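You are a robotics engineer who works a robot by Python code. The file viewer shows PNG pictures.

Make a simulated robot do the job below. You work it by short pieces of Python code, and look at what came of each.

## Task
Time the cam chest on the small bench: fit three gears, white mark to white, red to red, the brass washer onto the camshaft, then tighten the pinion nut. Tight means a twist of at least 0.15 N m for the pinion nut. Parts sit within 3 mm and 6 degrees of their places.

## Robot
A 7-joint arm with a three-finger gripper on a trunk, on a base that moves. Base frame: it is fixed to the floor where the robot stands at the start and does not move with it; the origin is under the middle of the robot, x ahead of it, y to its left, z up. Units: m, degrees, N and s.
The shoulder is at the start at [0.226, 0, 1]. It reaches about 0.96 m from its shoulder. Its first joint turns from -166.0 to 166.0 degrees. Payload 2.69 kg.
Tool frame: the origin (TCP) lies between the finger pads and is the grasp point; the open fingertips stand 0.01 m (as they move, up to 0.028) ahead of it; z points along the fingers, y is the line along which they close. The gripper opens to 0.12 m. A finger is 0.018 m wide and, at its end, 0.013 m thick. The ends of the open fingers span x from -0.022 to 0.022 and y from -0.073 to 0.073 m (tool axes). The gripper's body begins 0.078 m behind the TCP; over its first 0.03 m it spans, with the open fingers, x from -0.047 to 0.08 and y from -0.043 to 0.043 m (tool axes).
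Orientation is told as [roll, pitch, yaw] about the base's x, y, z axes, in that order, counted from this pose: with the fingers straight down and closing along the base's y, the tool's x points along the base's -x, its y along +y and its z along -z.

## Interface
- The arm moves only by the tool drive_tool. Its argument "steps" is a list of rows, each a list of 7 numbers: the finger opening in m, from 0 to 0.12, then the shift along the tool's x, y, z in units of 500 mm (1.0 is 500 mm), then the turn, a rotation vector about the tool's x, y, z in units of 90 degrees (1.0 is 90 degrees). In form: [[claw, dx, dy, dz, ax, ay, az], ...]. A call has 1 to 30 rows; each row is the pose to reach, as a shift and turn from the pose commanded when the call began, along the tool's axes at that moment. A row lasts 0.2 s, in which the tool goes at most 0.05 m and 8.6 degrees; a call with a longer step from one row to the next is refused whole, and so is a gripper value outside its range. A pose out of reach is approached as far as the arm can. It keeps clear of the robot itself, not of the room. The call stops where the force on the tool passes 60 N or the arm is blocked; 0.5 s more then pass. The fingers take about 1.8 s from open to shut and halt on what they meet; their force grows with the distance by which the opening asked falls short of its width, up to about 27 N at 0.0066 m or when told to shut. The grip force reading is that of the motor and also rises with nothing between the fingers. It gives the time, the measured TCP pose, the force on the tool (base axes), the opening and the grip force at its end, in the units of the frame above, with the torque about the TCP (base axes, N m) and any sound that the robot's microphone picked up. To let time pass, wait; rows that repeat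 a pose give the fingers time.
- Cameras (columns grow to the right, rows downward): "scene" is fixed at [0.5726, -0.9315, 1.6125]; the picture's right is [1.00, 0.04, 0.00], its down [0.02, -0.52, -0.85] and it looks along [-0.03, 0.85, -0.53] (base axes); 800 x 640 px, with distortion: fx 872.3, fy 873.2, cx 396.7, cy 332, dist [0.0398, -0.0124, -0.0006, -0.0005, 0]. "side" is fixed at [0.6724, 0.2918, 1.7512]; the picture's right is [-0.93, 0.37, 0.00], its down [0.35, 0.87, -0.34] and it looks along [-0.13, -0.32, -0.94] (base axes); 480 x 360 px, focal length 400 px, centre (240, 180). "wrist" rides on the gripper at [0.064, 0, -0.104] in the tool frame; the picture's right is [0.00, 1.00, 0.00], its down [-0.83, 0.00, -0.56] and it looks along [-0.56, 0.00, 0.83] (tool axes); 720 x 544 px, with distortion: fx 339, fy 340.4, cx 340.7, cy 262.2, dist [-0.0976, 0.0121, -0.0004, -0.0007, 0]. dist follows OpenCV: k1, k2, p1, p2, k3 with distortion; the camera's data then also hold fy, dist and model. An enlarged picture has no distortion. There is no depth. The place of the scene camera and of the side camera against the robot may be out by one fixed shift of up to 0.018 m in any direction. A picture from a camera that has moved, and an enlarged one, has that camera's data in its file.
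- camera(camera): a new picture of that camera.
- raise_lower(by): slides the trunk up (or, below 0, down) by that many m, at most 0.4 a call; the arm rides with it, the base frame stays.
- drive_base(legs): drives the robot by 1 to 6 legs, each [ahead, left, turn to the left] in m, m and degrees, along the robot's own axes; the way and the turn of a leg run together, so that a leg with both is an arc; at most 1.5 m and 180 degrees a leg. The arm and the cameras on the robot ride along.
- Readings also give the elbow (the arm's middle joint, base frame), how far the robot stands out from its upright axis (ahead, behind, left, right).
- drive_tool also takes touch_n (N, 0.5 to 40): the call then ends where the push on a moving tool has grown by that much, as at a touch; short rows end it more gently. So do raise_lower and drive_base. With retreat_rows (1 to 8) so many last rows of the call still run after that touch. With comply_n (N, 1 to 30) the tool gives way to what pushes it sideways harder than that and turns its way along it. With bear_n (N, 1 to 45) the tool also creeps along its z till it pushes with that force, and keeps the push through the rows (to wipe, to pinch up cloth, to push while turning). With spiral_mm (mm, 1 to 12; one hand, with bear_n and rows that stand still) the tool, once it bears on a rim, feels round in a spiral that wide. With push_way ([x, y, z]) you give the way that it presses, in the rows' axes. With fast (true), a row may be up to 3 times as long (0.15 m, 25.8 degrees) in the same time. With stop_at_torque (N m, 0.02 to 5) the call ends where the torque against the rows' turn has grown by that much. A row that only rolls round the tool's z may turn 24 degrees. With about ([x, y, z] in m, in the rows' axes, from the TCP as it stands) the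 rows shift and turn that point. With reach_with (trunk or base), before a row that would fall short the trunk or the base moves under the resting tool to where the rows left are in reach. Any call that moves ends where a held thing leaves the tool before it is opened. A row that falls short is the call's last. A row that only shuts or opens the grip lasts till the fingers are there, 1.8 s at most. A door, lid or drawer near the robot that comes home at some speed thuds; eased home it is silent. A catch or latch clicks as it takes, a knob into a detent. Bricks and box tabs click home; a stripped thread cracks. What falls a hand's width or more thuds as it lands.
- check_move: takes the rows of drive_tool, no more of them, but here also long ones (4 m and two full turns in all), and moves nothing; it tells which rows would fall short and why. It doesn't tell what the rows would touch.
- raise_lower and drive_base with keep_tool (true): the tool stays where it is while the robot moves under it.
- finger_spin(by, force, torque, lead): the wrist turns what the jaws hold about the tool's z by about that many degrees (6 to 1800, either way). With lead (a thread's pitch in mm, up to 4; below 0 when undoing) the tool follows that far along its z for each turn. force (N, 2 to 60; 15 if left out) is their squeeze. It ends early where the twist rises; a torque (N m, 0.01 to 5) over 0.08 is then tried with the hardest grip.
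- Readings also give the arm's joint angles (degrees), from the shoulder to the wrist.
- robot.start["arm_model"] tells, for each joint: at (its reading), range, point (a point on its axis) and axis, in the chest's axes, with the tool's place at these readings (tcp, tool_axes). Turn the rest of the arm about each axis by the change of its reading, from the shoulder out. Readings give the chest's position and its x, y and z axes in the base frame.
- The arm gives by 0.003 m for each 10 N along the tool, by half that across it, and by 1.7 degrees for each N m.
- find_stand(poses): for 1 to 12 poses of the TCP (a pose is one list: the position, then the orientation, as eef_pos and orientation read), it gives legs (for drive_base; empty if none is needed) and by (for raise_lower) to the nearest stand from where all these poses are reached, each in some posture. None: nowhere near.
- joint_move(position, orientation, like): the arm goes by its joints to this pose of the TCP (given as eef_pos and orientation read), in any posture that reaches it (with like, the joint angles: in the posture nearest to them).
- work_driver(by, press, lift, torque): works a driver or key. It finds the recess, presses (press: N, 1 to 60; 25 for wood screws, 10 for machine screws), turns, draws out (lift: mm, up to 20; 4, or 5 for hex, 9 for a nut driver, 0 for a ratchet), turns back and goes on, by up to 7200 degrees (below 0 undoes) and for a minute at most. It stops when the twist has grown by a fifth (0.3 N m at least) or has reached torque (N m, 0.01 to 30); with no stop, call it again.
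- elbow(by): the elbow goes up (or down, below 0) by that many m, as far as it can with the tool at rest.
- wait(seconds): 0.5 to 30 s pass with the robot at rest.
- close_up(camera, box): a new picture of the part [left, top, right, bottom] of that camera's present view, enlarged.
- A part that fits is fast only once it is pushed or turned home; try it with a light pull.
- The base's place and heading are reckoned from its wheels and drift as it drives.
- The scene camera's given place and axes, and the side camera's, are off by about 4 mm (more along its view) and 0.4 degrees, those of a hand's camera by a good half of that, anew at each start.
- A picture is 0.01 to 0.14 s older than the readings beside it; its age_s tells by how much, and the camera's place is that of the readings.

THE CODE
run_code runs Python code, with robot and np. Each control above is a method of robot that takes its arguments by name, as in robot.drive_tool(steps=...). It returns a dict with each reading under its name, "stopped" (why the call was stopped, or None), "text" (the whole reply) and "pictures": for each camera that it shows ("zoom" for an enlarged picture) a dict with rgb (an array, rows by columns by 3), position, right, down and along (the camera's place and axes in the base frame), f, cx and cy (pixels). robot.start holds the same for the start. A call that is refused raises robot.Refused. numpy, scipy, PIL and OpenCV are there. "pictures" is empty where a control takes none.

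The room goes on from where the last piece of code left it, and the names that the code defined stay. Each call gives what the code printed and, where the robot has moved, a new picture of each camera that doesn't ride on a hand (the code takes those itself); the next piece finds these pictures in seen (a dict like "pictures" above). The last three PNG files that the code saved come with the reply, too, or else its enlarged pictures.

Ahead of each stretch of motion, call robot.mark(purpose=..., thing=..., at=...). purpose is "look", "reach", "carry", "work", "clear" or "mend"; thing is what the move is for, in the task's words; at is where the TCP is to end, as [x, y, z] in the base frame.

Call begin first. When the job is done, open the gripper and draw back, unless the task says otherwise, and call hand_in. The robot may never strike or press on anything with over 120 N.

Request:
begin()

```text
The code runs in /workdir/runs/start0.
t: 0.0
eef_pos: [0.4213, -0.2491, 0.9996]
orientation: [-0.1, -0.1, 0.0]
ft_force: [-1.5, -0.1, -0.7]
wrist_torque: [-0.02, -0.06, 0.03]
width: 0.1199
grasp_force: 0.1
joint angles: [-20.4, 113.3, 59.3, 125.2, 53.1, 98.9, 65.8]
elbow: [0.5381, 0.0841, 1.1604]
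trunk travel left (down, up): [-0.577, 0.037]
robot x, y, heading: [0.0005, 0.0007, -0.0]
stands out: [0.617, 0.306, 0.306, 0.33]
chest position: [0.1265, 0.0003, 0.9995]
chest axes: [[1.0, 0.0, 0.0], [0.0, 1.0, 0.0], [0.0, 0.0, 1.0]]
at 0 s; pictures: scene, side
```

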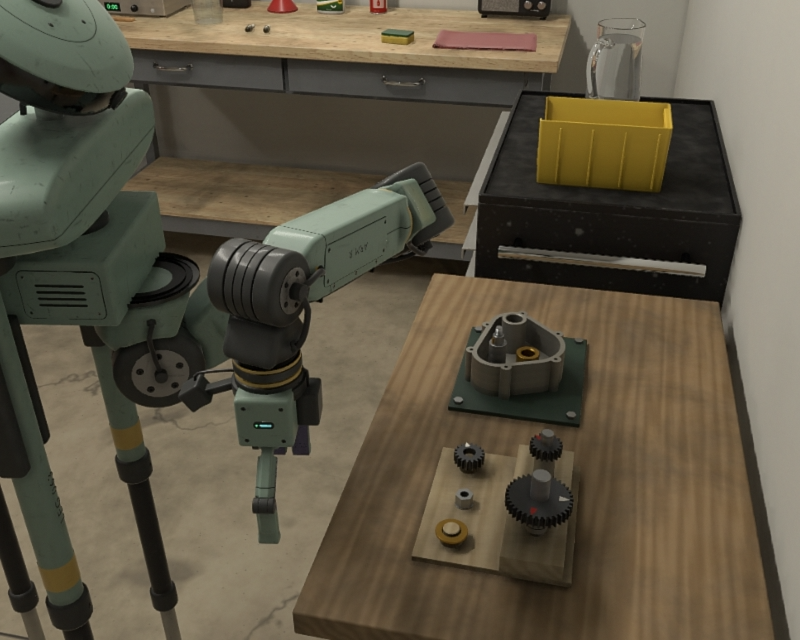

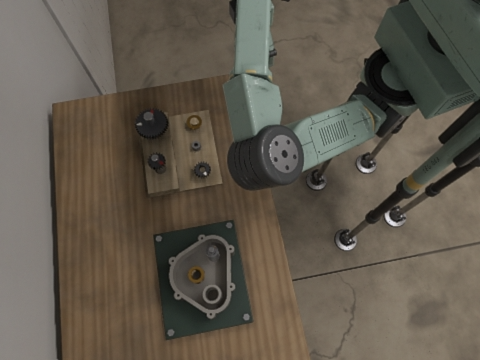

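```python
print(robot.start.keys())
print(robot.start['arm_model'])
from PIL import Image
def save(p,name):
    Image.fromarray(p['rgb']).save(name)
Z={}
def zoom(cam,box,name):
    r=robot.close_up(camera=cam,box=box)
    p=r['pictures']['zoom']; Z[name]=p
    save(p,name+'.png')
    print(name,p['rgb'].shape,{k:v for k,v in p.items() if k!='rgb'})
    return p
zoom('scene',[440,295,600,430],'sc_chest')
zoom('scene',[410,415,600,590],'sc_parts')
zoom('side',[150,215,270,335],'si_chest')
```

```text
dict_keys(['stopped', 'text', 't', 'eef_pos', 'orientation', 'ft_force', 'wrist_torque', 'width', 'grasp_force', 'joint angles', 'elbow', 'trunk travel left (down, up)', 'robot x, y, heading', 'stands out', 'chest position', 'chest axes', 'pictures', 'arm_model'])
{'at': [-20.41, 113.3, 59.3, 125.19, 53.08, 98.92, 65.76], 'range': [[-164.0, 164.0], [-66.0, 124.0], [-147.0, 147.0], [2.0, 147.0], [-164.0, 164.0], [-115.0, 115.0], [-172.0, 172.0]], 'point': [[0.1, 0.0, 0.1], [0.1, 0.0, 0.0], [0.193, 0.0346, 0.0427], [0.4138, 0.0844, 0.159], [0.3941, -0.028, 0.1978], [0.2948, -0.2485, 0.2358], [0.2948, -0.2485, 0.1658]], 'axis': [[0.0, 0.0, -1.0], [0.3487, -0.9372, 0.0], [0.8608, 0.3202, 0.3956], [0.4968, -0.3599, -0.7897], [-0.4057, -0.9007, 0.1552], [0.9118, -0.4107, 0.0], [0.0, -0.0001, -1.0]], 'slides': [False, False, False, False, False, False, False], 'tcp': [0.2948, -0.2485, 0.0004], 'tool_axes': [[-1.0, 0.0001, 0.0], [0.0001, 1.0, -0.0001], [0.0, -0.0001, -1.0]]}
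sc_chest (640, 800, 3) {'position': array([ 0.5726, -0.9315,  1.6125]), 'right': array([0.9993, 0.0364, 0.    ]), 'down': array([ 0.0191, -0.5248, -0.851 ]), 'along': array([-0.031 ,  0.8505, -0.5251]), 'f': 4139.0, 'cx': -184.1, 'cy': 175.3, 'age_s': 0.063}
sc_parts (640, 800, 3) {'position': array([ 0.5726, -0.9315,  1.6125]), 'right': array([0.9993, 0.0364, 0.    ]), 'down': array([ 0.0191, -0.5248, -0.851 ]), 'along': array([-0.031 ,  0.8505, -0.5251]), 'f': 3205.2, 'cx': 2.7, 'cy': -304.3, 'age_s': 0.063}
si_chest (360, 480, 3) {'position': array([0.6724, 0.2918, 1.7512]), 'right': array([-0.9298,  0.3681,  0.    ]), 'down': array([ 0.346 ,  0.8742, -0.3408]), 'along': array([-0.1254, -0.3168, -0.9402]), 'f': 1198.6, 'cx': 330.0, 'cy': -105.0, 'age_s': 0.058}
at 0 s; pictures: sc_chest.png, sc_parts.png, si_chest.png
```

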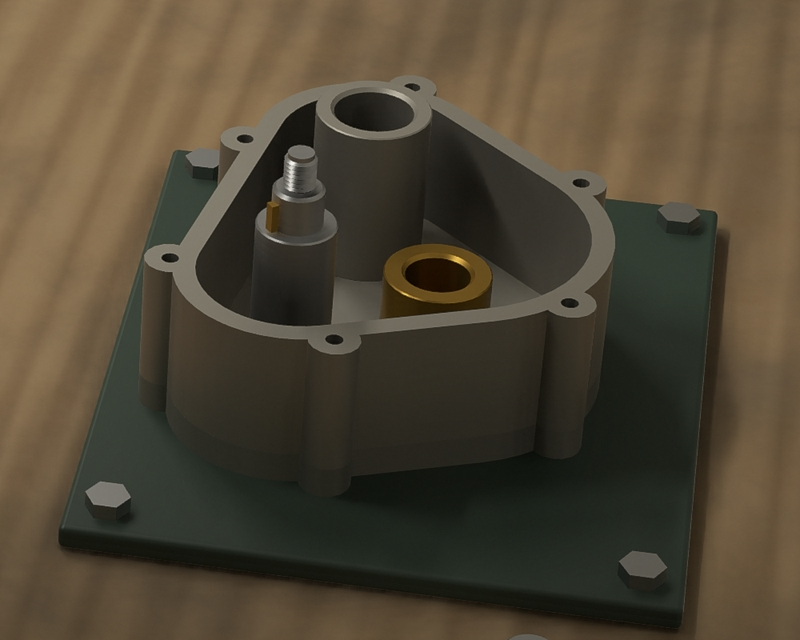

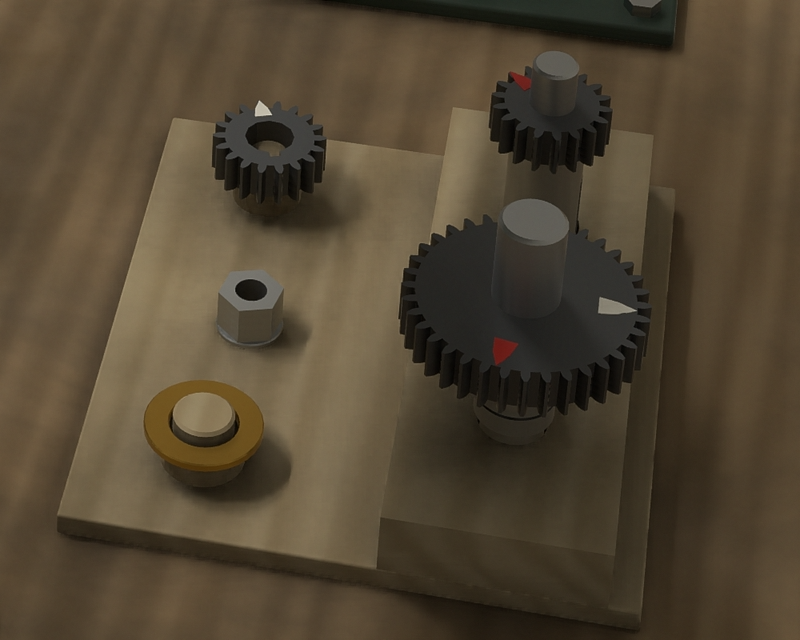

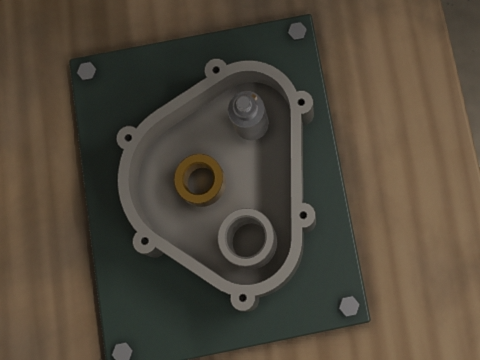

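```python
def big(name,s=2):
    p=Z[name]; im=Image.fromarray(p['rgb']); im.resize((im.width*s,im.height*s),Image.LANCZOS).save(name+'.png')
zoom('side',[125,100,205,160],'si_a');big('si_a')
zoom('side',[140,135,220,195],'si_b');big('si_b')
zoom('side',[160,235,250,310],'si_c');big('si_c')
```

```text
si_a (360, 480, 3) {'position': array([0.6724, 0.2918, 1.7512]), 'right': array([-0.9298,  0.3681,  0.    ]), 'down': array([ 0.346 ,  0.8742, -0.3408]), 'along': array([-0.1254, -0.3168, -0.9402]), 'f': 2397.2, 'cx': 690.0, 'cy': 480.0, 'age_s': 0.058}
si_b (360, 480, 3) {'position': array([0.6724, 0.2918, 1.7512]), 'right': array([-0.9298,  0.3681,  0.    ]), 'down': array([ 0.346 ,  0.8742, -0.3408]), 'along': array([-0.1254, -0.3168, -0.9402]), 'f': 2397.2, 'cx': 600.0, 'cy': 270.0, 'age_s': 0.058}
si_c (360, 480, 3) {'position': array([0.6724, 0.2918, 1.7512]), 'right': array([-0.9298,  0.3681,  0.    ]), 'down': array([ 0.346 ,  0.8742, -0.3408]), 'along': array([-0.1254, -0.3168, -0.9402]), 'f': 1917.7, 'cx': 408.0, 'cy': -264.0, 'age_s': 0.058}
at 0 s; pictures: si_a.png, si_b.png, si_c.png
```

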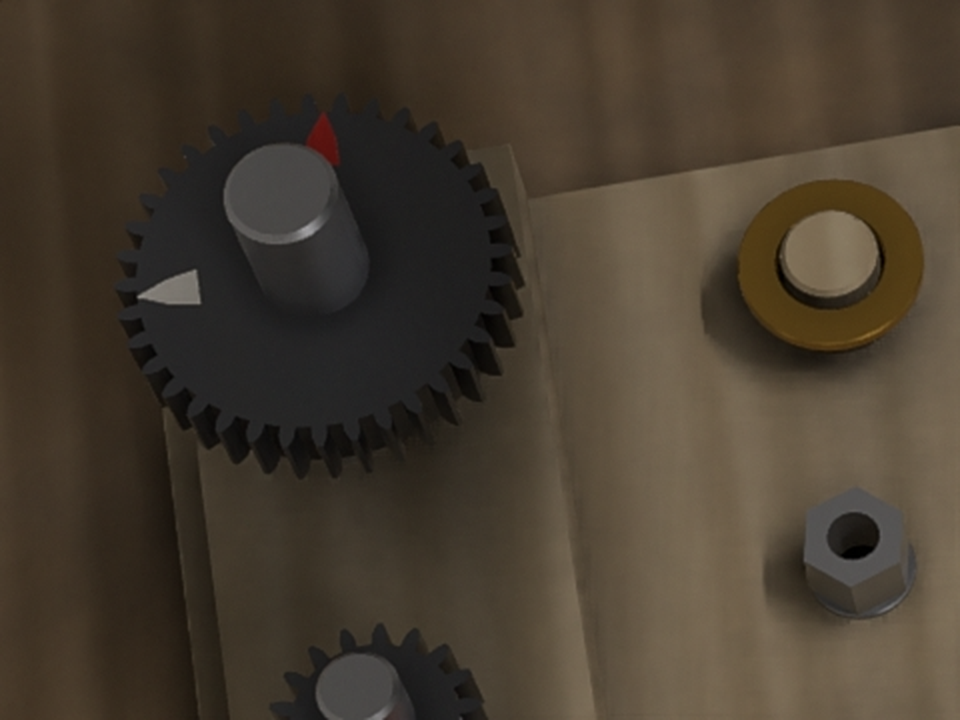

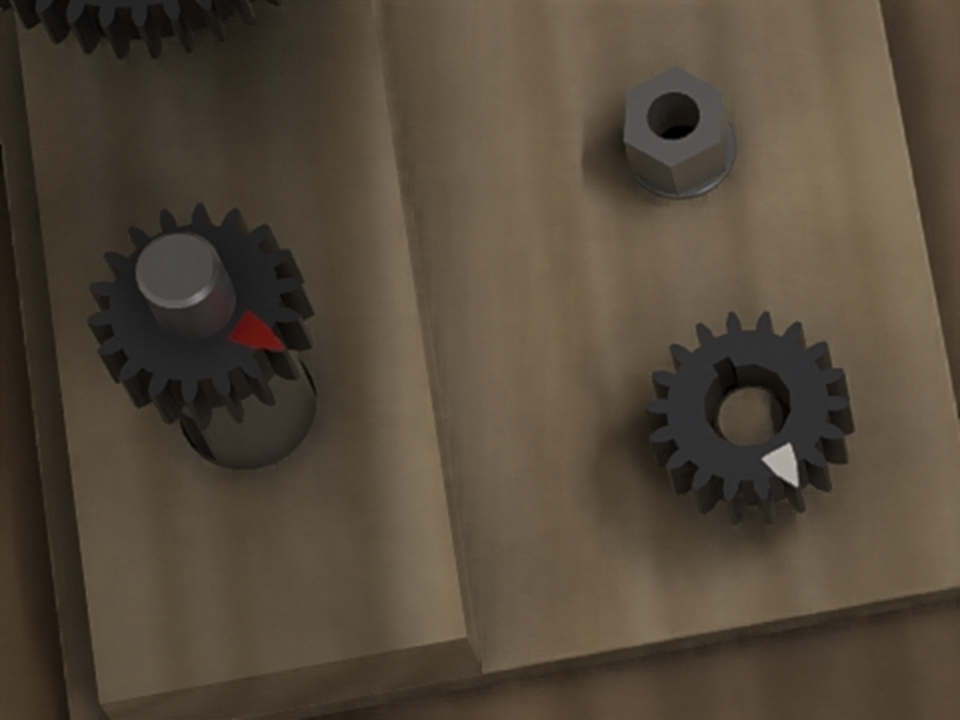

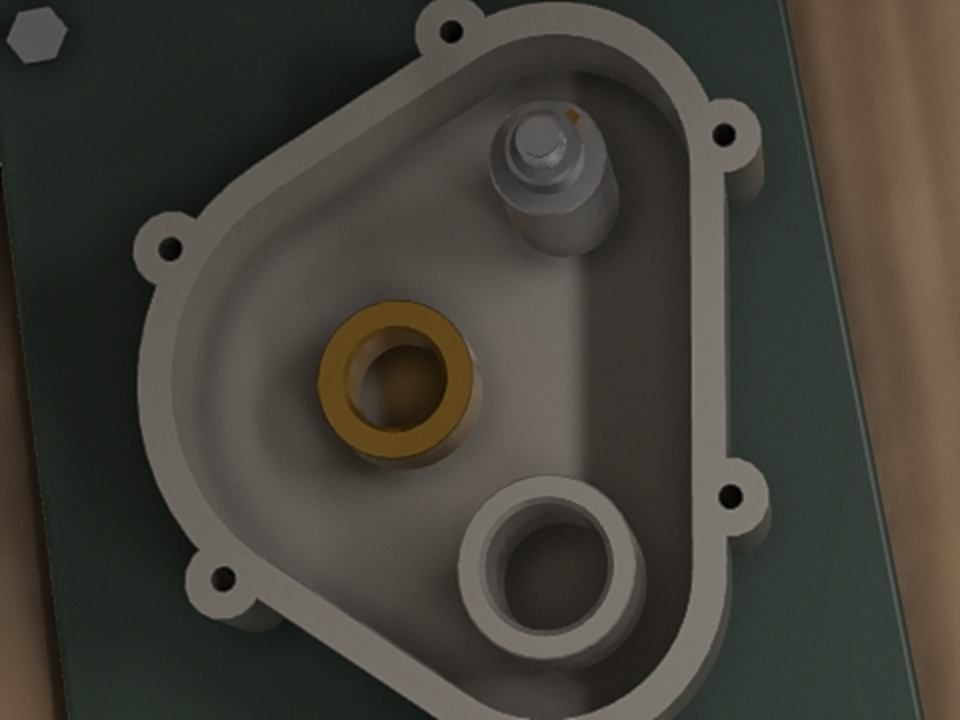

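```python
zoom('scene',[480,455,600,551],'sc_cam')
zoom('scene',[445,415,575,519],'sc_pin')
r=robot.camera(camera='wrist'); p=r['pictures']['wrist']; save(p,'w0.png'); print({k:v for k,v in p.items() if k!='rgb'})
```

```text
sc_cam (640, 800, 3) {'position': array([ 0.5726, -0.9315,  1.6125]), 'right': array([0.9993, 0.0364, 0.    ]), 'down': array([ 0.0191, -0.5248, -0.851 ]), 'along': array([-0.031 ,  0.8505, -0.5251]), 'f': 5830.2, 'cx': -555.7, 'cy': -819.1, 'age_s': 0.063}
sc_pin (640, 800, 3) {'position': array([ 0.5726, -0.9315,  1.6125]), 'right': array([0.9993, 0.0364, 0.    ]), 'down': array([ 0.0191, -0.5248, -0.851 ]), 'along': array([-0.031 ,  0.8505, -0.5251]), 'f': 5374.3, 'cx': -297.1, 'cy': -509.9, 'age_s': 0.063}
{'position': array([ 0.3574, -0.2493,  1.1035]), 'right': array([-4.2e-03,  1.0e+00,  5.0e-04]), 'down': array([0.8325, 0.0032, 0.554 ]), 'along': array([ 0.554 ,  0.0027, -0.8325]), 'f': 339.0, 'cx': 340.7, 'cy': 262.2, 'fy': 340.4, 'dist': array([-0.0976,  0.0121, -0.0004, -0.0007,  0.    ]), 'model': 'radial', 'age_s': 0.016}
at 0 s; pictures: sc_cam.png, sc_pin.png, w0.png
```

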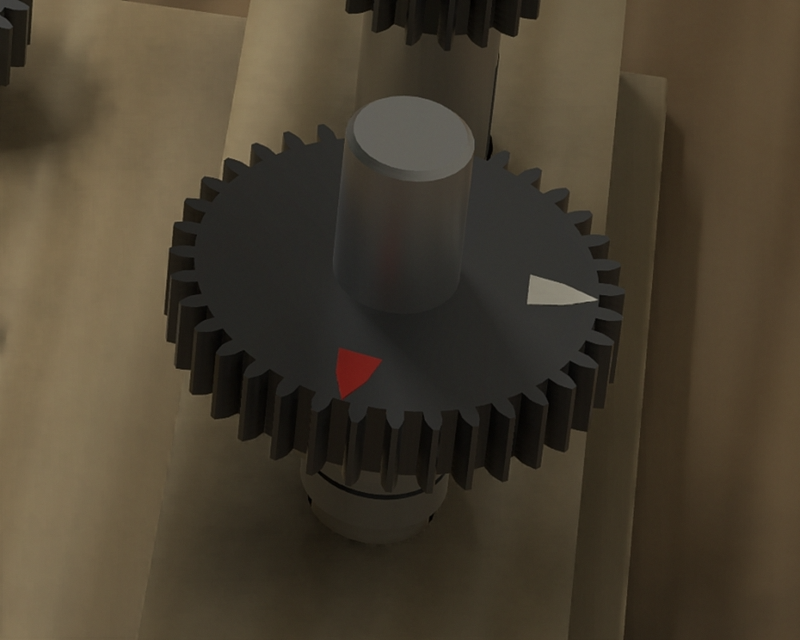

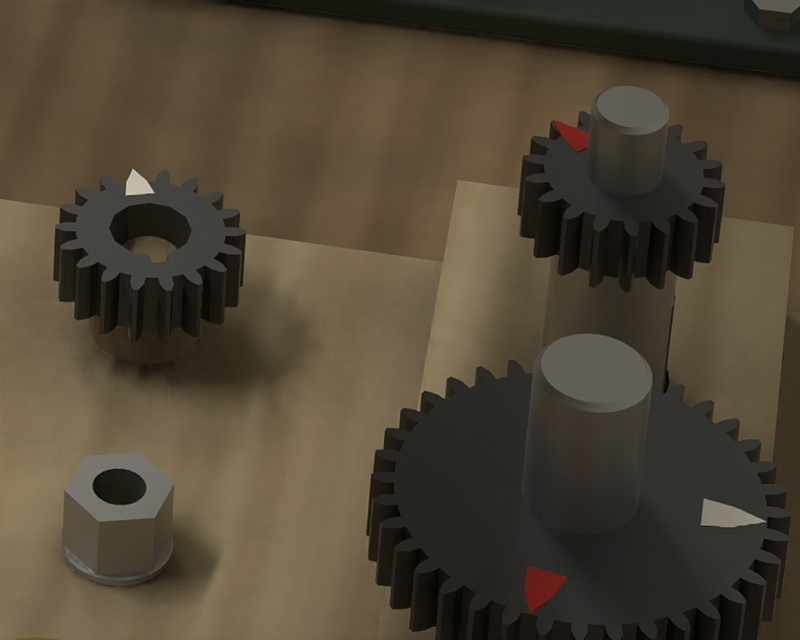

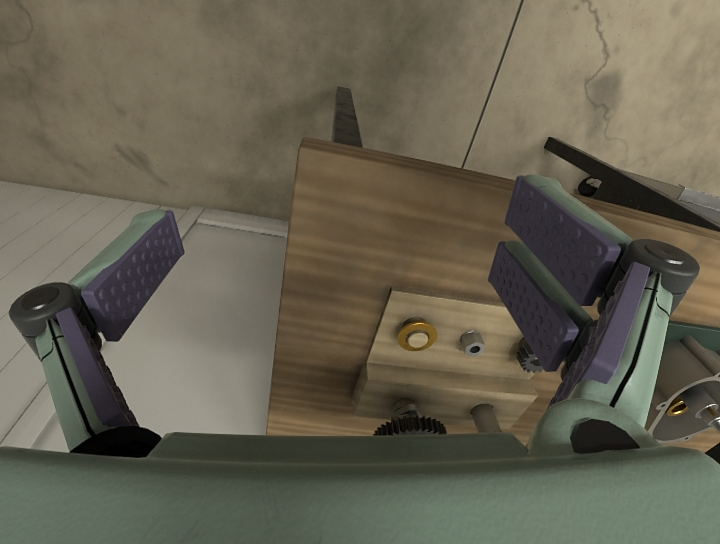

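```python
import cv2
from scipy.spatial.transform import Rotation as Rot
from scipy.optimize import least_squares
np.set_printoptions(precision=4,suppress=True,linewidth=150)
Z['w0']=p
def Kof(p): return np.array([[p['f'],0,p['cx']],[0,p.get('fy',p['f']),p['cy']],[0,0,1.]])
def Rof(p):
    R=np.array([p['right'],p['down'],p['along']],float).T
    U,S,Vt=np.linalg.svd(R); return U@Vt
def ray(p,uv):
    d=np.array(p.get('dist',np.zeros(5)),float)
    xy=cv2.undistortPointsIter(np.array([[uv]],float),Kof(p),d,None,None,(3,50,1e-10))[0,0] if hasattr(cv2,'undistortPointsIter') else cv2.undistortPoints(np.array([[uv]],float),Kof(p),d)[0,0]
    v=Rof(p)@np.array([xy[0],xy[1],1]); return np.array(p['position'],float),v/np.linalg.norm(v)
def proj(p,P):
    P=np.atleast_2d(P); Q=(P-np.array(p['position']))@Rof(p)
    d=np.array(p.get('dist',np.zeros(5)),float)
    x=Q[:,0]/Q[:,2];y=Q[:,1]/Q[:,2];r2=x*x+y*y
    k=1+d[0]*r2+d[1]*r2*r2+d[4]*r2**3
    xd=x*k+2*d[2]*x*y+d[3]*(r2+2*x*x); yd=y*k+d[2]*(r2+2*y*y)+2*d[3]*x*y
    return np.c_[p['f']*xd+p['cx'],p.get('fy',p['f'])*yd+p['cy']]
def tri(obs):
    A=np.zeros((3,3));b=np.zeros(3);rs=[]
    for p,uv in obs:
        o,v=ray(p,uv);M=np.eye(3)-np.outer(v,v);A+=M;b+=M@o;rs.append((o,M))
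    X=np.linalg.solve(A,b); return X,[np.linalg.norm(M@(X-o)) for o,M in rs]
def onz(p,uv,z):
    o,v=ray(p,uv); return o+v*(z-o[2])/v[2]
h=lambda u,v:(u/2,v/2)
F={'camtop':[('sc_parts',(535,220)),('si_a',h(282,190))],
'idltop':[('sc_parts',(556,66)),('si_b',h(178,267))],
'pin':[('sc_parts',(269,134)),('si_b',h(747,407))],
'nut':[('sc_parts',(251,289)),('si_b',h(673,116))],
'peg':[('sc_parts',(204,413)),('si_a',h(829,253))],
'washer':[('sc_parts',(204,423)),('si_a',h(831,264))],
'shafttop':[('sc_chest',(301,153)),('si_c',h(537,135))],
'bush':[('sc_chest',(438,273)),('si_c',h(396,378))],
'bore':[('sc_chest',(374,110)),('si_c',h(547,567))],
'e1':[('sc_chest',(170,258)),('si_c',h(724,134))],
'e2':[('sc_chest',(245,138)),('si_c',h(731,496))],
'e4':[('sc_chest',(581,183)),('si_c',h(223,578))],
'e5':[('sc_chest',(570,302)),('si_c',h(170,248))],
'e6':[('sc_chest',(334,339)),('si_c',h(451,31))],
'b1':[('sc_chest',(108,494)),('si_chest',(297,31))],
'b2':[('sc_chest',(643,564)),('si_chest',(86,70))],
'b3':[('sc_chest',(679,214)),('si_chest',(122,351))],
'b4':[('sc_chest',(205,159)),('si_chest',(349,306))],
}
P0={}
for k,o in F.items():
    X,e=tri([(Z[n],uv) for n,uv in o]);P0[k]=X;print(k,X,np.round(e,4), proj(Z['w0'],X))
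```

```text
camtop [ 0.7033 -0.1863  0.9701] [0.0028 0.0028] [[405.9166 490.8923]]
idltop [ 0.7211 -0.0931  0.9558] [0.0029 0.0029] [[491.764 479.588]]
pin [ 0.6314 -0.0548  0.8933] [0.0025 0.0025] [[531.9041 373.7754]]
nut [ 0.6235 -0.1231  0.8829] [0.0025 0.0025] [[465.5887 362.2504]]
peg [ 0.607  -0.1835  0.8848] [0.0023 0.0023] [[408.2944 353.3348]]
washer [ 0.6071 -0.1834  0.8804] [0.0023 0.0023] [[407.6546 349.9002]]
shafttop [0.677  0.1396 0.9625] [0.003 0.003] [[715.6211 445.9947]]
bush [0.7245 0.1662 0.903 ] [0.0038 0.0038] [[671.8534 419.5218]]
bore [0.7066 0.2179 0.9315] [0.0037 0.0037] [[732.5001 428.4844]]
e1 [0.6395 0.1461 0.9198] [0.0032 0.0032] [[711.1902 388.9494]]
e2 [0.6659 0.2177 0.9204] [0.0036 0.0036] [[747.3808 399.7034]]
e4 [0.7708 0.194  0.9199] [0.0039 0.0039] [[678.2217 449.451 ]]
e5 [0.7594 0.125  0.9199] [0.0037 0.0037] [[637.9686 449.8837]]
e6 [0.687  0.1029 0.9197] [0.0032 0.0032] [[654.2359 418.0615]]
b1 [0.621  0.0871 0.8724] [0.003 0.003] [[644.9306 346.4613]]
b2 [0.7775 0.0569 0.8726] [0.0035 0.0035] [[565.6947 427.6165]]
b3 [0.8145 0.2518 0.8727] [0.0044 0.0044] [[671.5108 431.4172]]
b4 [0.6581 0.2822 0.8729] [0.0036 0.0036] [[758.3148 360.3779]]
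at 0 s; pictures: none, as the robot has not moved
```

```python
zoom('wrist',[380,290,560,426],'w0_parts')
zoom('wrist',[600,340,720,450],'w0_chest')
zoom('scene',[160,360,400,552],'sc_grip')
```

```text
w0_parts (546, 720, 3) {'position': array([ 0.3574, -0.2493,  1.1035]), 'right': array([-0.0042,  1.    ,  0.0005]), 'down': array([0.8325, 0.0032, 0.554 ]), 'along': array([ 0.554 ,  0.0027, -0.8325]), 'f': 1245.0, 'cx': -144.7, 'cy': -99.4, 'age_s': 0.016}
w0_chest (546, 720, 3) {'position': array([ 0.3574, -0.2493,  1.1035]), 'right': array([-0.0042,  1.    ,  0.0005]), 'down': array([0.8325, 0.0032, 0.554 ]), 'along': array([ 0.554 ,  0.0027, -0.8325]), 'f': 1326.8, 'cx': -1067.8, 'cy': -325.2, 'age_s': 0.016}
sc_grip (640, 800, 3) {'position': array([ 0.5726, -0.9315,  1.6125]), 'right': array([0.9993, 0.0364, 0.    ]), 'down': array([ 0.0191, -0.5248, -0.851 ]), 'along': array([-0.031 ,  0.8505, -0.5251]), 'f': 2916.3, 'cx': 788.8, 'cy': -93.4, 'age_s': 0.063}
at 0 s; pictures: w0_parts.png, w0_chest.png, sc_grip.png
```

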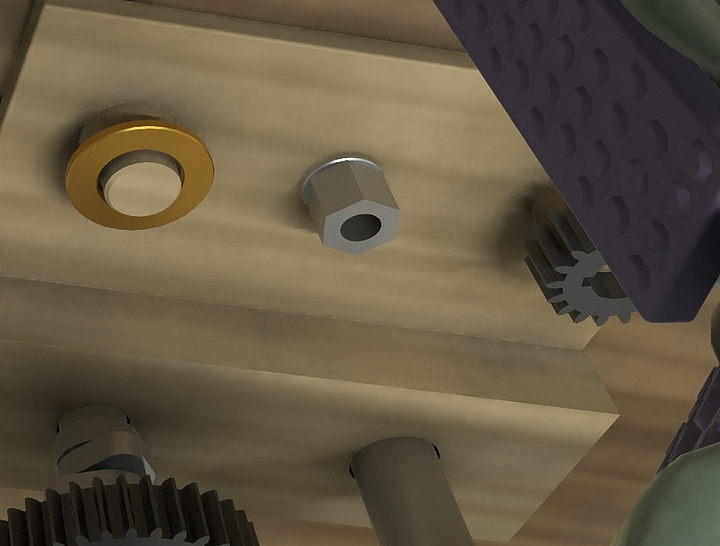

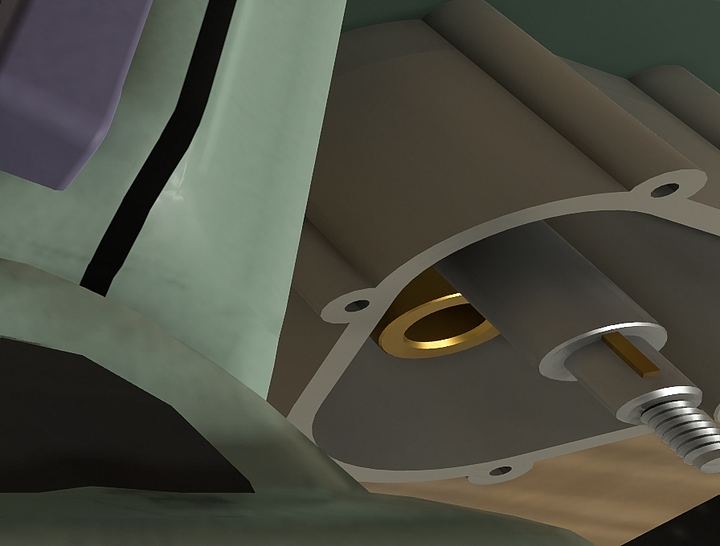

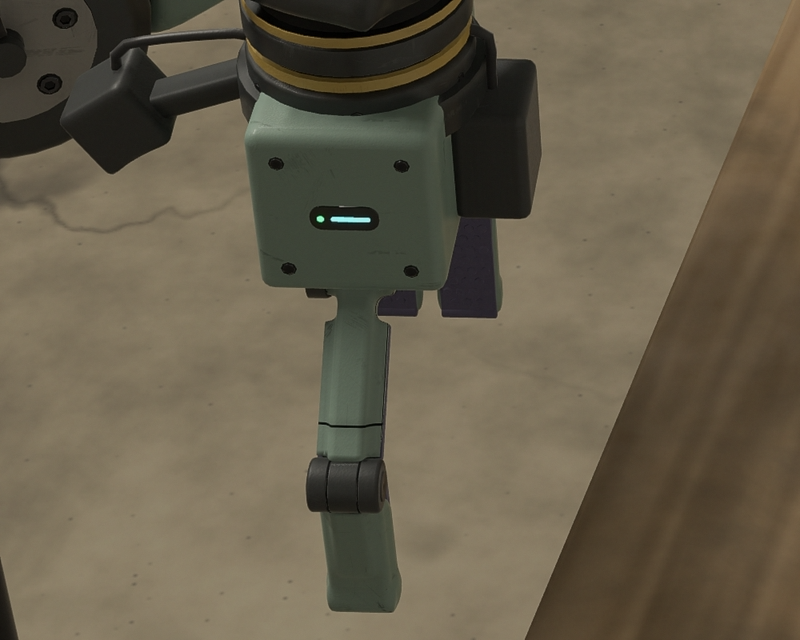

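```python
F['peg'].append(('w0_parts',(142.5,189)))
F['washer'].append(('w0_parts',(140,177.5)))
F['nut'].append(('w0_parts',(361,227)))
F['e1'].append(('w0_chest',(665,190)))
F['e6'].append(('w0_chest',(357,305)))
F['e5'].append(('w0_chest',(500.5,470.5)))
F['bush'].append(('w0_chest',(447,326)))
KNOWN=[] # (pic, uv, point, sigma px)
def camtype(n): return 'sc' if n.startswith('sc') else 'si' if n.startswith('si') else 'w'
CAL=np.zeros(21)
def corr(p,t,c=None):
    c=CAL if c is None else c
    q=dict(p);R=Rof(p)
    i={'sc':3,'si':9,'w':15}[t]
    pos=np.array(p['position'],float)+R@c[i:i+3]+(c[:3] if t!='w' else 0)
    R2=R@Rot.from_rotvec(c[i+3:i+6]).as_matrix()
    q['position']=pos;q['right'],q['down'],q['along']=R2.T
    return q
def C(n): return corr(Z[n],camtype(n))
SIG=np.r_[[.009]*3,[.003,.003,.005],[np.radians(.3)]*3,[.003,.003,.005],[np.radians(.3)]*3,[.0017,.0017,.003],[np.radians(.18)]*3]
def bundle(verbose=True,extra=None):
    global CAL,PT
    keys=[k for k in F if len(F[k])>1]
    X0=np.concatenate([tri([(C(n),uv) for n,uv in F[k]])[0] for k in keys])
    def res(x,show=False):
        c=x[:21];r=[c/SIG];cs={}
        pts={k:x[21+3*i:24+3*i] for i,k in enumerate(keys)}
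        for k in keys:
            for n,uv in F[k]:
                if n not in cs: cs[n]=corr(Z[n],camtype(n),c)
                e=proj(cs[n],pts[k])[0]-uv
                d=np.linalg.norm(pts[k]-cs[n]['position'])
                s=np.hypot(1.0,0.00025*cs[n]['f']/d)
                r.append(e/s)
                if show and np.linalg.norm(e)/s>2: print('  res',k,n,e)
        for n,uv,P,s in KNOWN:
            if n not in cs: cs[n]=corr(Z[n],camtype(n),c)
            e=proj(cs[n],P)[0]-uv; r.append(e/s)
            if show: print('  known',n,e)
        if extra: r.append(extra(pts))
        return np.concatenate(r)
    s=least_squares(res,np.r_[CAL,X0],x_scale=0.001)
    CAL=s.x[:21];PT={k:s.x[21+3*i:24+3*i] for i,k in enumerate(keys)}
    cov=np.linalg.inv(s.jac.T@s.jac);sd=np.sqrt(np.diag(cov))
    res(s.x,True)
    print('cost',s.cost,'CAL/SIG',np.round(CAL/SIG,2))
    if verbose:
        for i,k in enumerate(keys): print(k,PT[k],np.round(sd[21+3*i:24+3*i]*1000,1))
def level(pts):
    e=[pts[k][2] for k in ['e1','e2','e4','e5','e6']];b=[pts[k][2] for k in ['b1','b2','b3','b4']]
    return np.r_[np.array(e)-np.mean(e),np.array(b)-np.mean(b)]/0.0002
bundle(extra=level)
tcp=np.array(robot.start['eef_pos'])
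for P in [(0,-.073,-.01),(0.013,.06,-.01),(0.022,.06,-.01),(0.004,.06,-.01),(-0.022,.06,-.01),(-0.004,.06,-.01),(0.009,-.06,-.01),(-0.009,-.06,-.01)]:
    print(P,proj(C('sc_grip'),tcp+P),proj(C('w0'),tcp+P))
zoom('wrist',[470,160,650,296],'w0_f2')
zoom('wrist',[70,190,250,326],'w0_f1')
```

```text
res peg w0_parts [0.2139 2.847 ]
  res washer sc_parts [-2.1672  2.2111]
  res washer w0_parts [0.2806 3.3524]
  res shafttop sc_chest [3.3068 0.2701]
  res shafttop si_c [ 3.4764 -0.9044]
  res bush sc_chest [ 9.8334 30.2883]
  res bush si_c [-13.1957 -10.7715]
  res bush w0_chest [20.3183 -4.6674]
  res e1 sc_chest [10.1031  1.2597]
  res e1 si_c [ -8.1653 -11.7127]
  res e1 w0_chest [ 7.9028 -5.4483]
  res e2 sc_chest [ 1.3675 -3.3092]
  res e5 sc_chest [-23.5622 -43.3971]
  res e5 si_c [22.8277 36.1509]
  res e5 w0_chest [-42.1156   2.251 ]
  res e6 sc_chest [5.9011 9.8562]
  res e6 si_c [ -7.4691 -16.5805]
  res e6 w0_chest [14.2544  2.78  ]
  res b1 sc_chest [ 0.3954 -4.4639]
  res b1 si_chest [-1.2024 -4.0294]
  res b2 si_chest [-2.6651  0.4336]
  res b3 sc_chest [-3.7588  5.4414]
  res b3 si_chest [-3.464   4.4376]
cost 3614.7347904864228 CAL/SIG [ -1.96   0.16  -6.54   2.65  -1.44   6.74   1.61  -3.41  -7.23   1.36  -4.36   4.9    3.21  -1.67  -5.4   -0.03   0.99  -1.45  21.47 -13.37   3.7 ]
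camtop [ 0.6771 -0.1857  0.9427] [2.9 2.  3. ]
idltop [ 0.6911 -0.0964  0.9299] [2.9 2.1 3. ]
pin [ 0.6058 -0.0644  0.8703] [2.7 2.1 3.1]
nut [ 0.6003 -0.129   0.86  ] [2.7 2.  3.2]
peg [ 0.5863 -0.1877  0.8611] [2.7 1.9 3.2]
washer [ 0.5864 -0.1876  0.8568] [2.7 1.9 3.2]
shafttop [0.6423 0.1221 0.9367] [2.8 2.6 3. ]
bush [0.6902 0.141  0.8768] [3.  2.7 3.1]
bore [0.668  0.1962 0.9095] [2.9 2.9 3.1]
e1 [0.6095 0.1212 0.8992] [2.7 2.6 3. ]
e2 [0.6299 0.194  0.8996] [2.8 2.9 3.1]
e4 [0.7291 0.1757 0.8999] [3.1 2.9 3.1]
e5 [0.7153 0.1282 0.9023] [3.  2.7 3.1]
e6 [0.6542 0.0801 0.8984] [2.8 2.5 3. ]
b1 [0.5919 0.0672 0.8545] [2.7 2.5 3.2]
b2 [0.7405 0.0464 0.8548] [3.1 2.5 3.2]
b3 [0.7694 0.2319 0.8552] [3.3 3.2 3.2]
b4 [0.621  0.2538 0.8548] [2.8 3.2 3.2]
(0, -0.073, -0.01) [[374.0378 520.0211]] [[178.4094 257.7581]]
(0.013, 0.06, -0.01) [[499.1978 222.3432]] [[497.5527 281.7327]]
(0.022, 0.06, -0.01) [[528.2389 224.1542]] [[493.291  299.2468]]
(0.004, 0.06, -0.01) [[470.1854 220.5339]] [[501.995  263.0656]]
(-0.022, 0.06, -0.01) [[386.5319 215.3172]] [[515.8179 201.9405]]
(-0.004, 0.06, -0.01) [[444.4205 218.9272]] [[506.0945 245.441 ]]
(0.009, -0.06, -0.01) [[415.9208 489.0785]] [[212.8457 276.0591]]
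(-0.009, -0.06, -0.01) [[350.5646 484.7007]] [[203.3221 237.5634]]
w0_f2 (546, 720, 3) {'position': array([ 0.3574, -0.2493,  1.1035]), 'right': array([-0.0042,  1.    ,  0.0005]), 'down': array([0.8325, 0.0032, 0.554 ]), 'along': array([ 0.554 ,  0.0027, -0.8325]), 'f': 1156.2, 'cx': -448.3, 'cy': 401.7, 'age_s': 0.016}
w0_f1 (546, 720, 3) {'position': array([ 0.3574, -0.2493,  1.1035]), 'right': array([-0.0042,  1.    ,  0.0005]), 'down': array([0.8325, 0.0032, 0.554 ]), 'along': array([ 0.554 ,  0.0027, -0.8325]), 'f': 1227.2, 'cx': 1050.3, 'cy': 289.1, 'age_s': 0.016}
at 0 s; pictures: w0_f2.png, w0_f1.png
```

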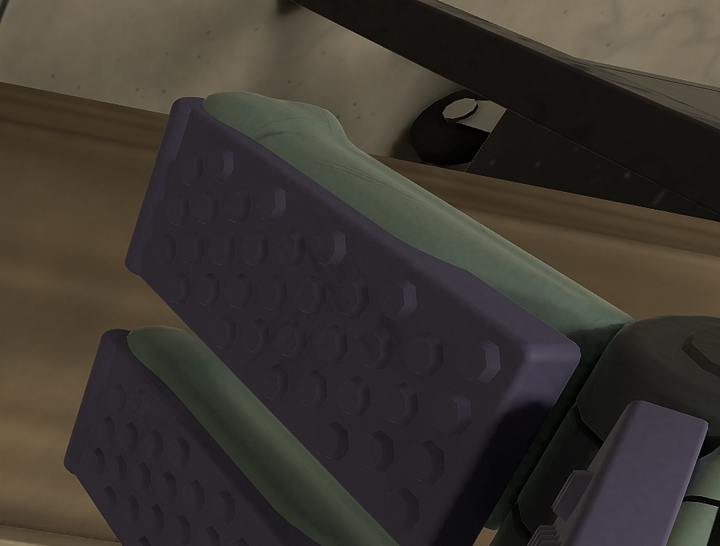

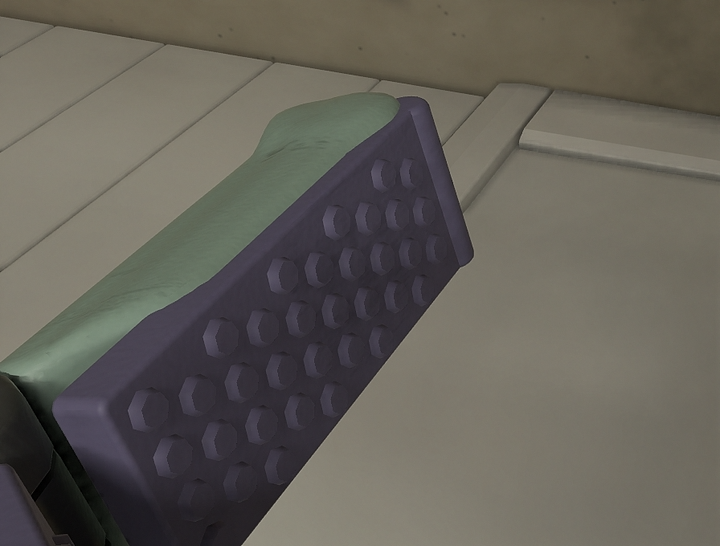

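```python
F['e4'].append(F['e5'].pop())
CAL=np.zeros(21)
bundle(extra=level)
for P in [(0,-.073,-.01),(0.013,.06,-.01),(0.022,.06,-.01),(0.004,.06,-.01),(-0.022,.06,-.01),(-0.004,.06,-.01),(0.009,-.06,-.01),(-0.009,-.06,-.01)]:
    print(P,proj(C('sc_grip'),tcp+P),proj(C('w0_f2'),tcp+P),proj(C('w0_f1'),tcp+P))
print(robot.start['text'])
```

```text
cost 5.867103108665772 CAL/SIG [-0.74  0.95 -0.54 -0.13  0.45  0.61  0.09 -1.09  0.33  0.2   0.04 -0.73  0.02  0.32  0.22 -0.18  0.17 -0.01 -0.25 -0.09  0.34]
camtop [ 0.6926 -0.178   0.9647] [3.  2.  2.9]
idltop [ 0.7102 -0.0845  0.95  ] [3.  2.1 2.9]
pin [ 0.6202 -0.0461  0.8873] [2.8 2.1 3.1]
nut [ 0.6124 -0.1145  0.8771] [2.8 2.  3.1]
peg [ 0.5958 -0.1751  0.8793] [2.7 1.9 3.1]
washer [ 0.596  -0.1749  0.875 ] [2.7 1.9 3.1]
shafttop [0.6659 0.1491 0.9556] [2.9 2.7 2.9]
bush [0.7136 0.1757 0.8962] [3.1 2.8 3. ]
bore [0.6954 0.228  0.9243] [3. 3. 3.]
e1 [0.6282 0.1558 0.913 ] [2.8 2.7 3. ]
e2 [0.6546 0.2279 0.913 ] [2.9 3.  3. ]
e4 [0.7597 0.2041 0.913 ] [3.2 3.  3. ]
e5 [0.7484 0.1347 0.913 ] [3.2 2.7 3. ]
e6 [0.6757 0.1124 0.913 ] [2.9 2.6 3. ]
b1 [0.6095 0.0965 0.8657] [2.8 2.6 3.1]
b2 [0.7664 0.0666 0.8658] [3.2 2.6 3.1]
b3 [0.8034 0.262  0.8657] [3.4 3.3 3.1]
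b4 [0.6466 0.2925 0.8657] [2.9 3.4 3.1]
(0, -0.073, -0.01) [[380.8711 628.0137]] [[-1095.3151   308.7864]] [[363.553  190.4807]]
(0.013, 0.06, -0.01) [[485.5653 329.1201]] [[ 57.2093 407.1475]] [[1586.8516  294.882 ]]
(0.022, 0.06, -0.01) [[513.0691 329.7468]] [[ 39.285 467.673]] [[1567.8267  359.1242]]
(0.004, 0.06, -0.01) [[458.0806 328.4939]] [[ 76.4829 342.0657]] [[1607.3088  225.8037]]
(-0.022, 0.06, -0.01) [[378.7876 326.6874]] [[141.3066 123.1732]] [[1676.1132   -6.5306]]
(-0.004, 0.06, -0.01) [[433.6658 327.9377]] [[ 94.8751 279.9599]] [[1626.8305  159.8841]]
(0.009, -0.06, -0.01) [[418.748  595.9911]] [[-960.2434  376.5682]] [[506.9191 262.4249]]
(-0.009, -0.06, -0.01) [[357.2531 594.3812]] [[-1000.5716   236.1572]] [[464.1145 113.3916]]
t: 0.0
eef_pos: [0.4213, -0.2491, 0.9996]
orientation: [-0.1, -0.1, 0.0]
ft_force: [-1.5, -0.1, -0.7]
wrist_torque: [-0.02, -0.06, 0.03]
width: 0.1199
grasp_force: 0.1
joint angles: [-20.4, 113.3, 59.3, 125.2, 53.1, 98.9, 65.8]
elbow: [0.5381, 0.0841, 1.1604]
trunk travel left (down, up): [-0.577, 0.037]
robot x, y, heading: [0.0005, 0.0007, -0.0]
stands out: [0.617, 0.306, 0.306, 0.33]
chest position: [0.1265, 0.0003, 0.9995]
chest axes: [[1.0, 0.0, 0.0], [0.0, 1.0, 0.0], [0.0, 0.0, 1.0]]
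at 0 s; pictures: none, as the robot has not moved
```

```python
KNOWN=[('sc_grip',(363,611),tcp+np.array([0,-.070,-.007]),np.array([3,10])),('sc_grip',(430,317),tcp+np.array([0,.062,-.009]),np.array([3,8]))]
bundle(extra=level)
def ortho(p,c,half=0.03,N=600,gain=1.0,grid=True):
    s=2*half/N
    xs=c[0]+(np.arange(N)-(N-1)/2)*s; ys=c[1]-(np.arange(N)-(N-1)/2)*s
    X,Y=np.meshgrid(xs,ys);uv=proj(p,np.c_[X.ravel(),Y.ravel(),np.full(N*N,c[2])]).astype(np.float32)
    im=cv2.remap(p['rgb'],uv[:,0].reshape(N,N),uv[:,1].reshape(N,N),cv2.INTER_CUBIC)
    im=(255*np.clip(gain*im/255.,0,1)**0.7).astype(np.uint8)
    if grid:
        im[N//2,::4]=(0,255,0);im[::4,N//2]=(0,255,0)
        for k in np.arange(-int(half*200),int(half*200)+1):
            j=int(round(N/2+k*0.005/s))
            if 0<=j<N: im[N//2-5:N//2+5,j]=(0,255,0);im[j,N//2-5:N//2+5]=(0,255,0)
    return im
def sheet(ims,name,cols=2):
    while len(ims)%cols: ims.append(np.zeros_like(ims[0]))
    Image.fromarray(np.vstack([np.hstack(ims[i:i+cols]) for i in range(0,len(ims),cols)])).save(name)
zoom('scene',[470,305,570,385],'sc_shaft')
zoom('side',[178,238,238,283],'si_shaft')
sheet([ortho(C('sc_pin'),PT['pin'],.025,gain=1.5),ortho(C('si_b'),PT['pin'],.025,gain=1.5)],'o1.png')
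big('si_shaft');big('sc_shaft')
```

```text
known sc_grip [ 1.0517 -3.812 ]
  known sc_grip [ 1.3025 -0.2273]
cost 8.116245160897229 CAL/SIG [-0.22  0.97 -0.79  0.08  0.63  0.6   0.22 -1.19  0.28  0.27  0.09 -0.88 -0.04  0.32  0.12  0.21  1.35  1.12 -0.56 -0.54  0.35]
camtop [ 0.6974 -0.1774  0.9623] [1.7 1.8 2. ]
idltop [ 0.715  -0.0838  0.9477] [1.8 2.  2. ]
pin [ 0.6249 -0.0454  0.8849] [1.4 2.  2.1]
nut [ 0.6171 -0.1138  0.8747] [1.4 1.8 2.1]
peg [ 0.6006 -0.1745  0.8769] [1.3 1.7 2.1]
washer [ 0.6008 -0.1744  0.8726] [1.3 1.7 2.1]
shafttop [0.6705 0.1499 0.9533] [1.7 2.6 2.1]
bush [0.7182 0.1765 0.8939] [1.9 2.8 2.2]
bore [0.7    0.2289 0.9221] [1.9 2.9 2.2]
e1 [0.6327 0.1567 0.9108] [1.6 2.6 2.1]
e2 [0.6592 0.2287 0.9108] [1.7 2.9 2.1]
e4 [0.7644 0.205  0.9108] [2.1 2.9 2.1]
e5 [0.7531 0.1355 0.9108] [2.1 2.6 2.1]
e6 [0.6804 0.1133 0.9108] [1.7 2.5 2.1]
b1 [0.6142 0.0973 0.8635] [1.5 2.5 2.3]
b2 [0.7711 0.0674 0.8635] [2.2 2.5 2.3]
b3 [0.8081 0.2631 0.8635] [2.4 3.3 2.3]
b4 [0.6511 0.2935 0.8635] [1.8 3.3 2.3]
sc_shaft (640, 800, 3) {'position': array([ 0.5726, -0.9315,  1.6125]), 'right': array([0.9993, 0.0364, 0.    ]), 'down': array([ 0.0191, -0.5248, -0.851 ]), 'along': array([-0.031 ,  0.8505, -0.5251]), 'f': 6986.6, 'cx': -586.9, 'cy': 216.1, 'age_s': 0.063}
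si_shaft (360, 480, 3) {'position': array([0.6724, 0.2918, 1.7512]), 'right': array([-0.9298,  0.3681,  0.    ]), 'down': array([ 0.346 ,  0.8742, -0.3408]), 'along': array([-0.1254, -0.3168, -0.9402]), 'f': 3196.2, 'cx': 496.0, 'cy': -464.0, 'age_s': 0.058}
at 0 s; pictures: o1.png, si_shaft.png, sc_shaft.png
```

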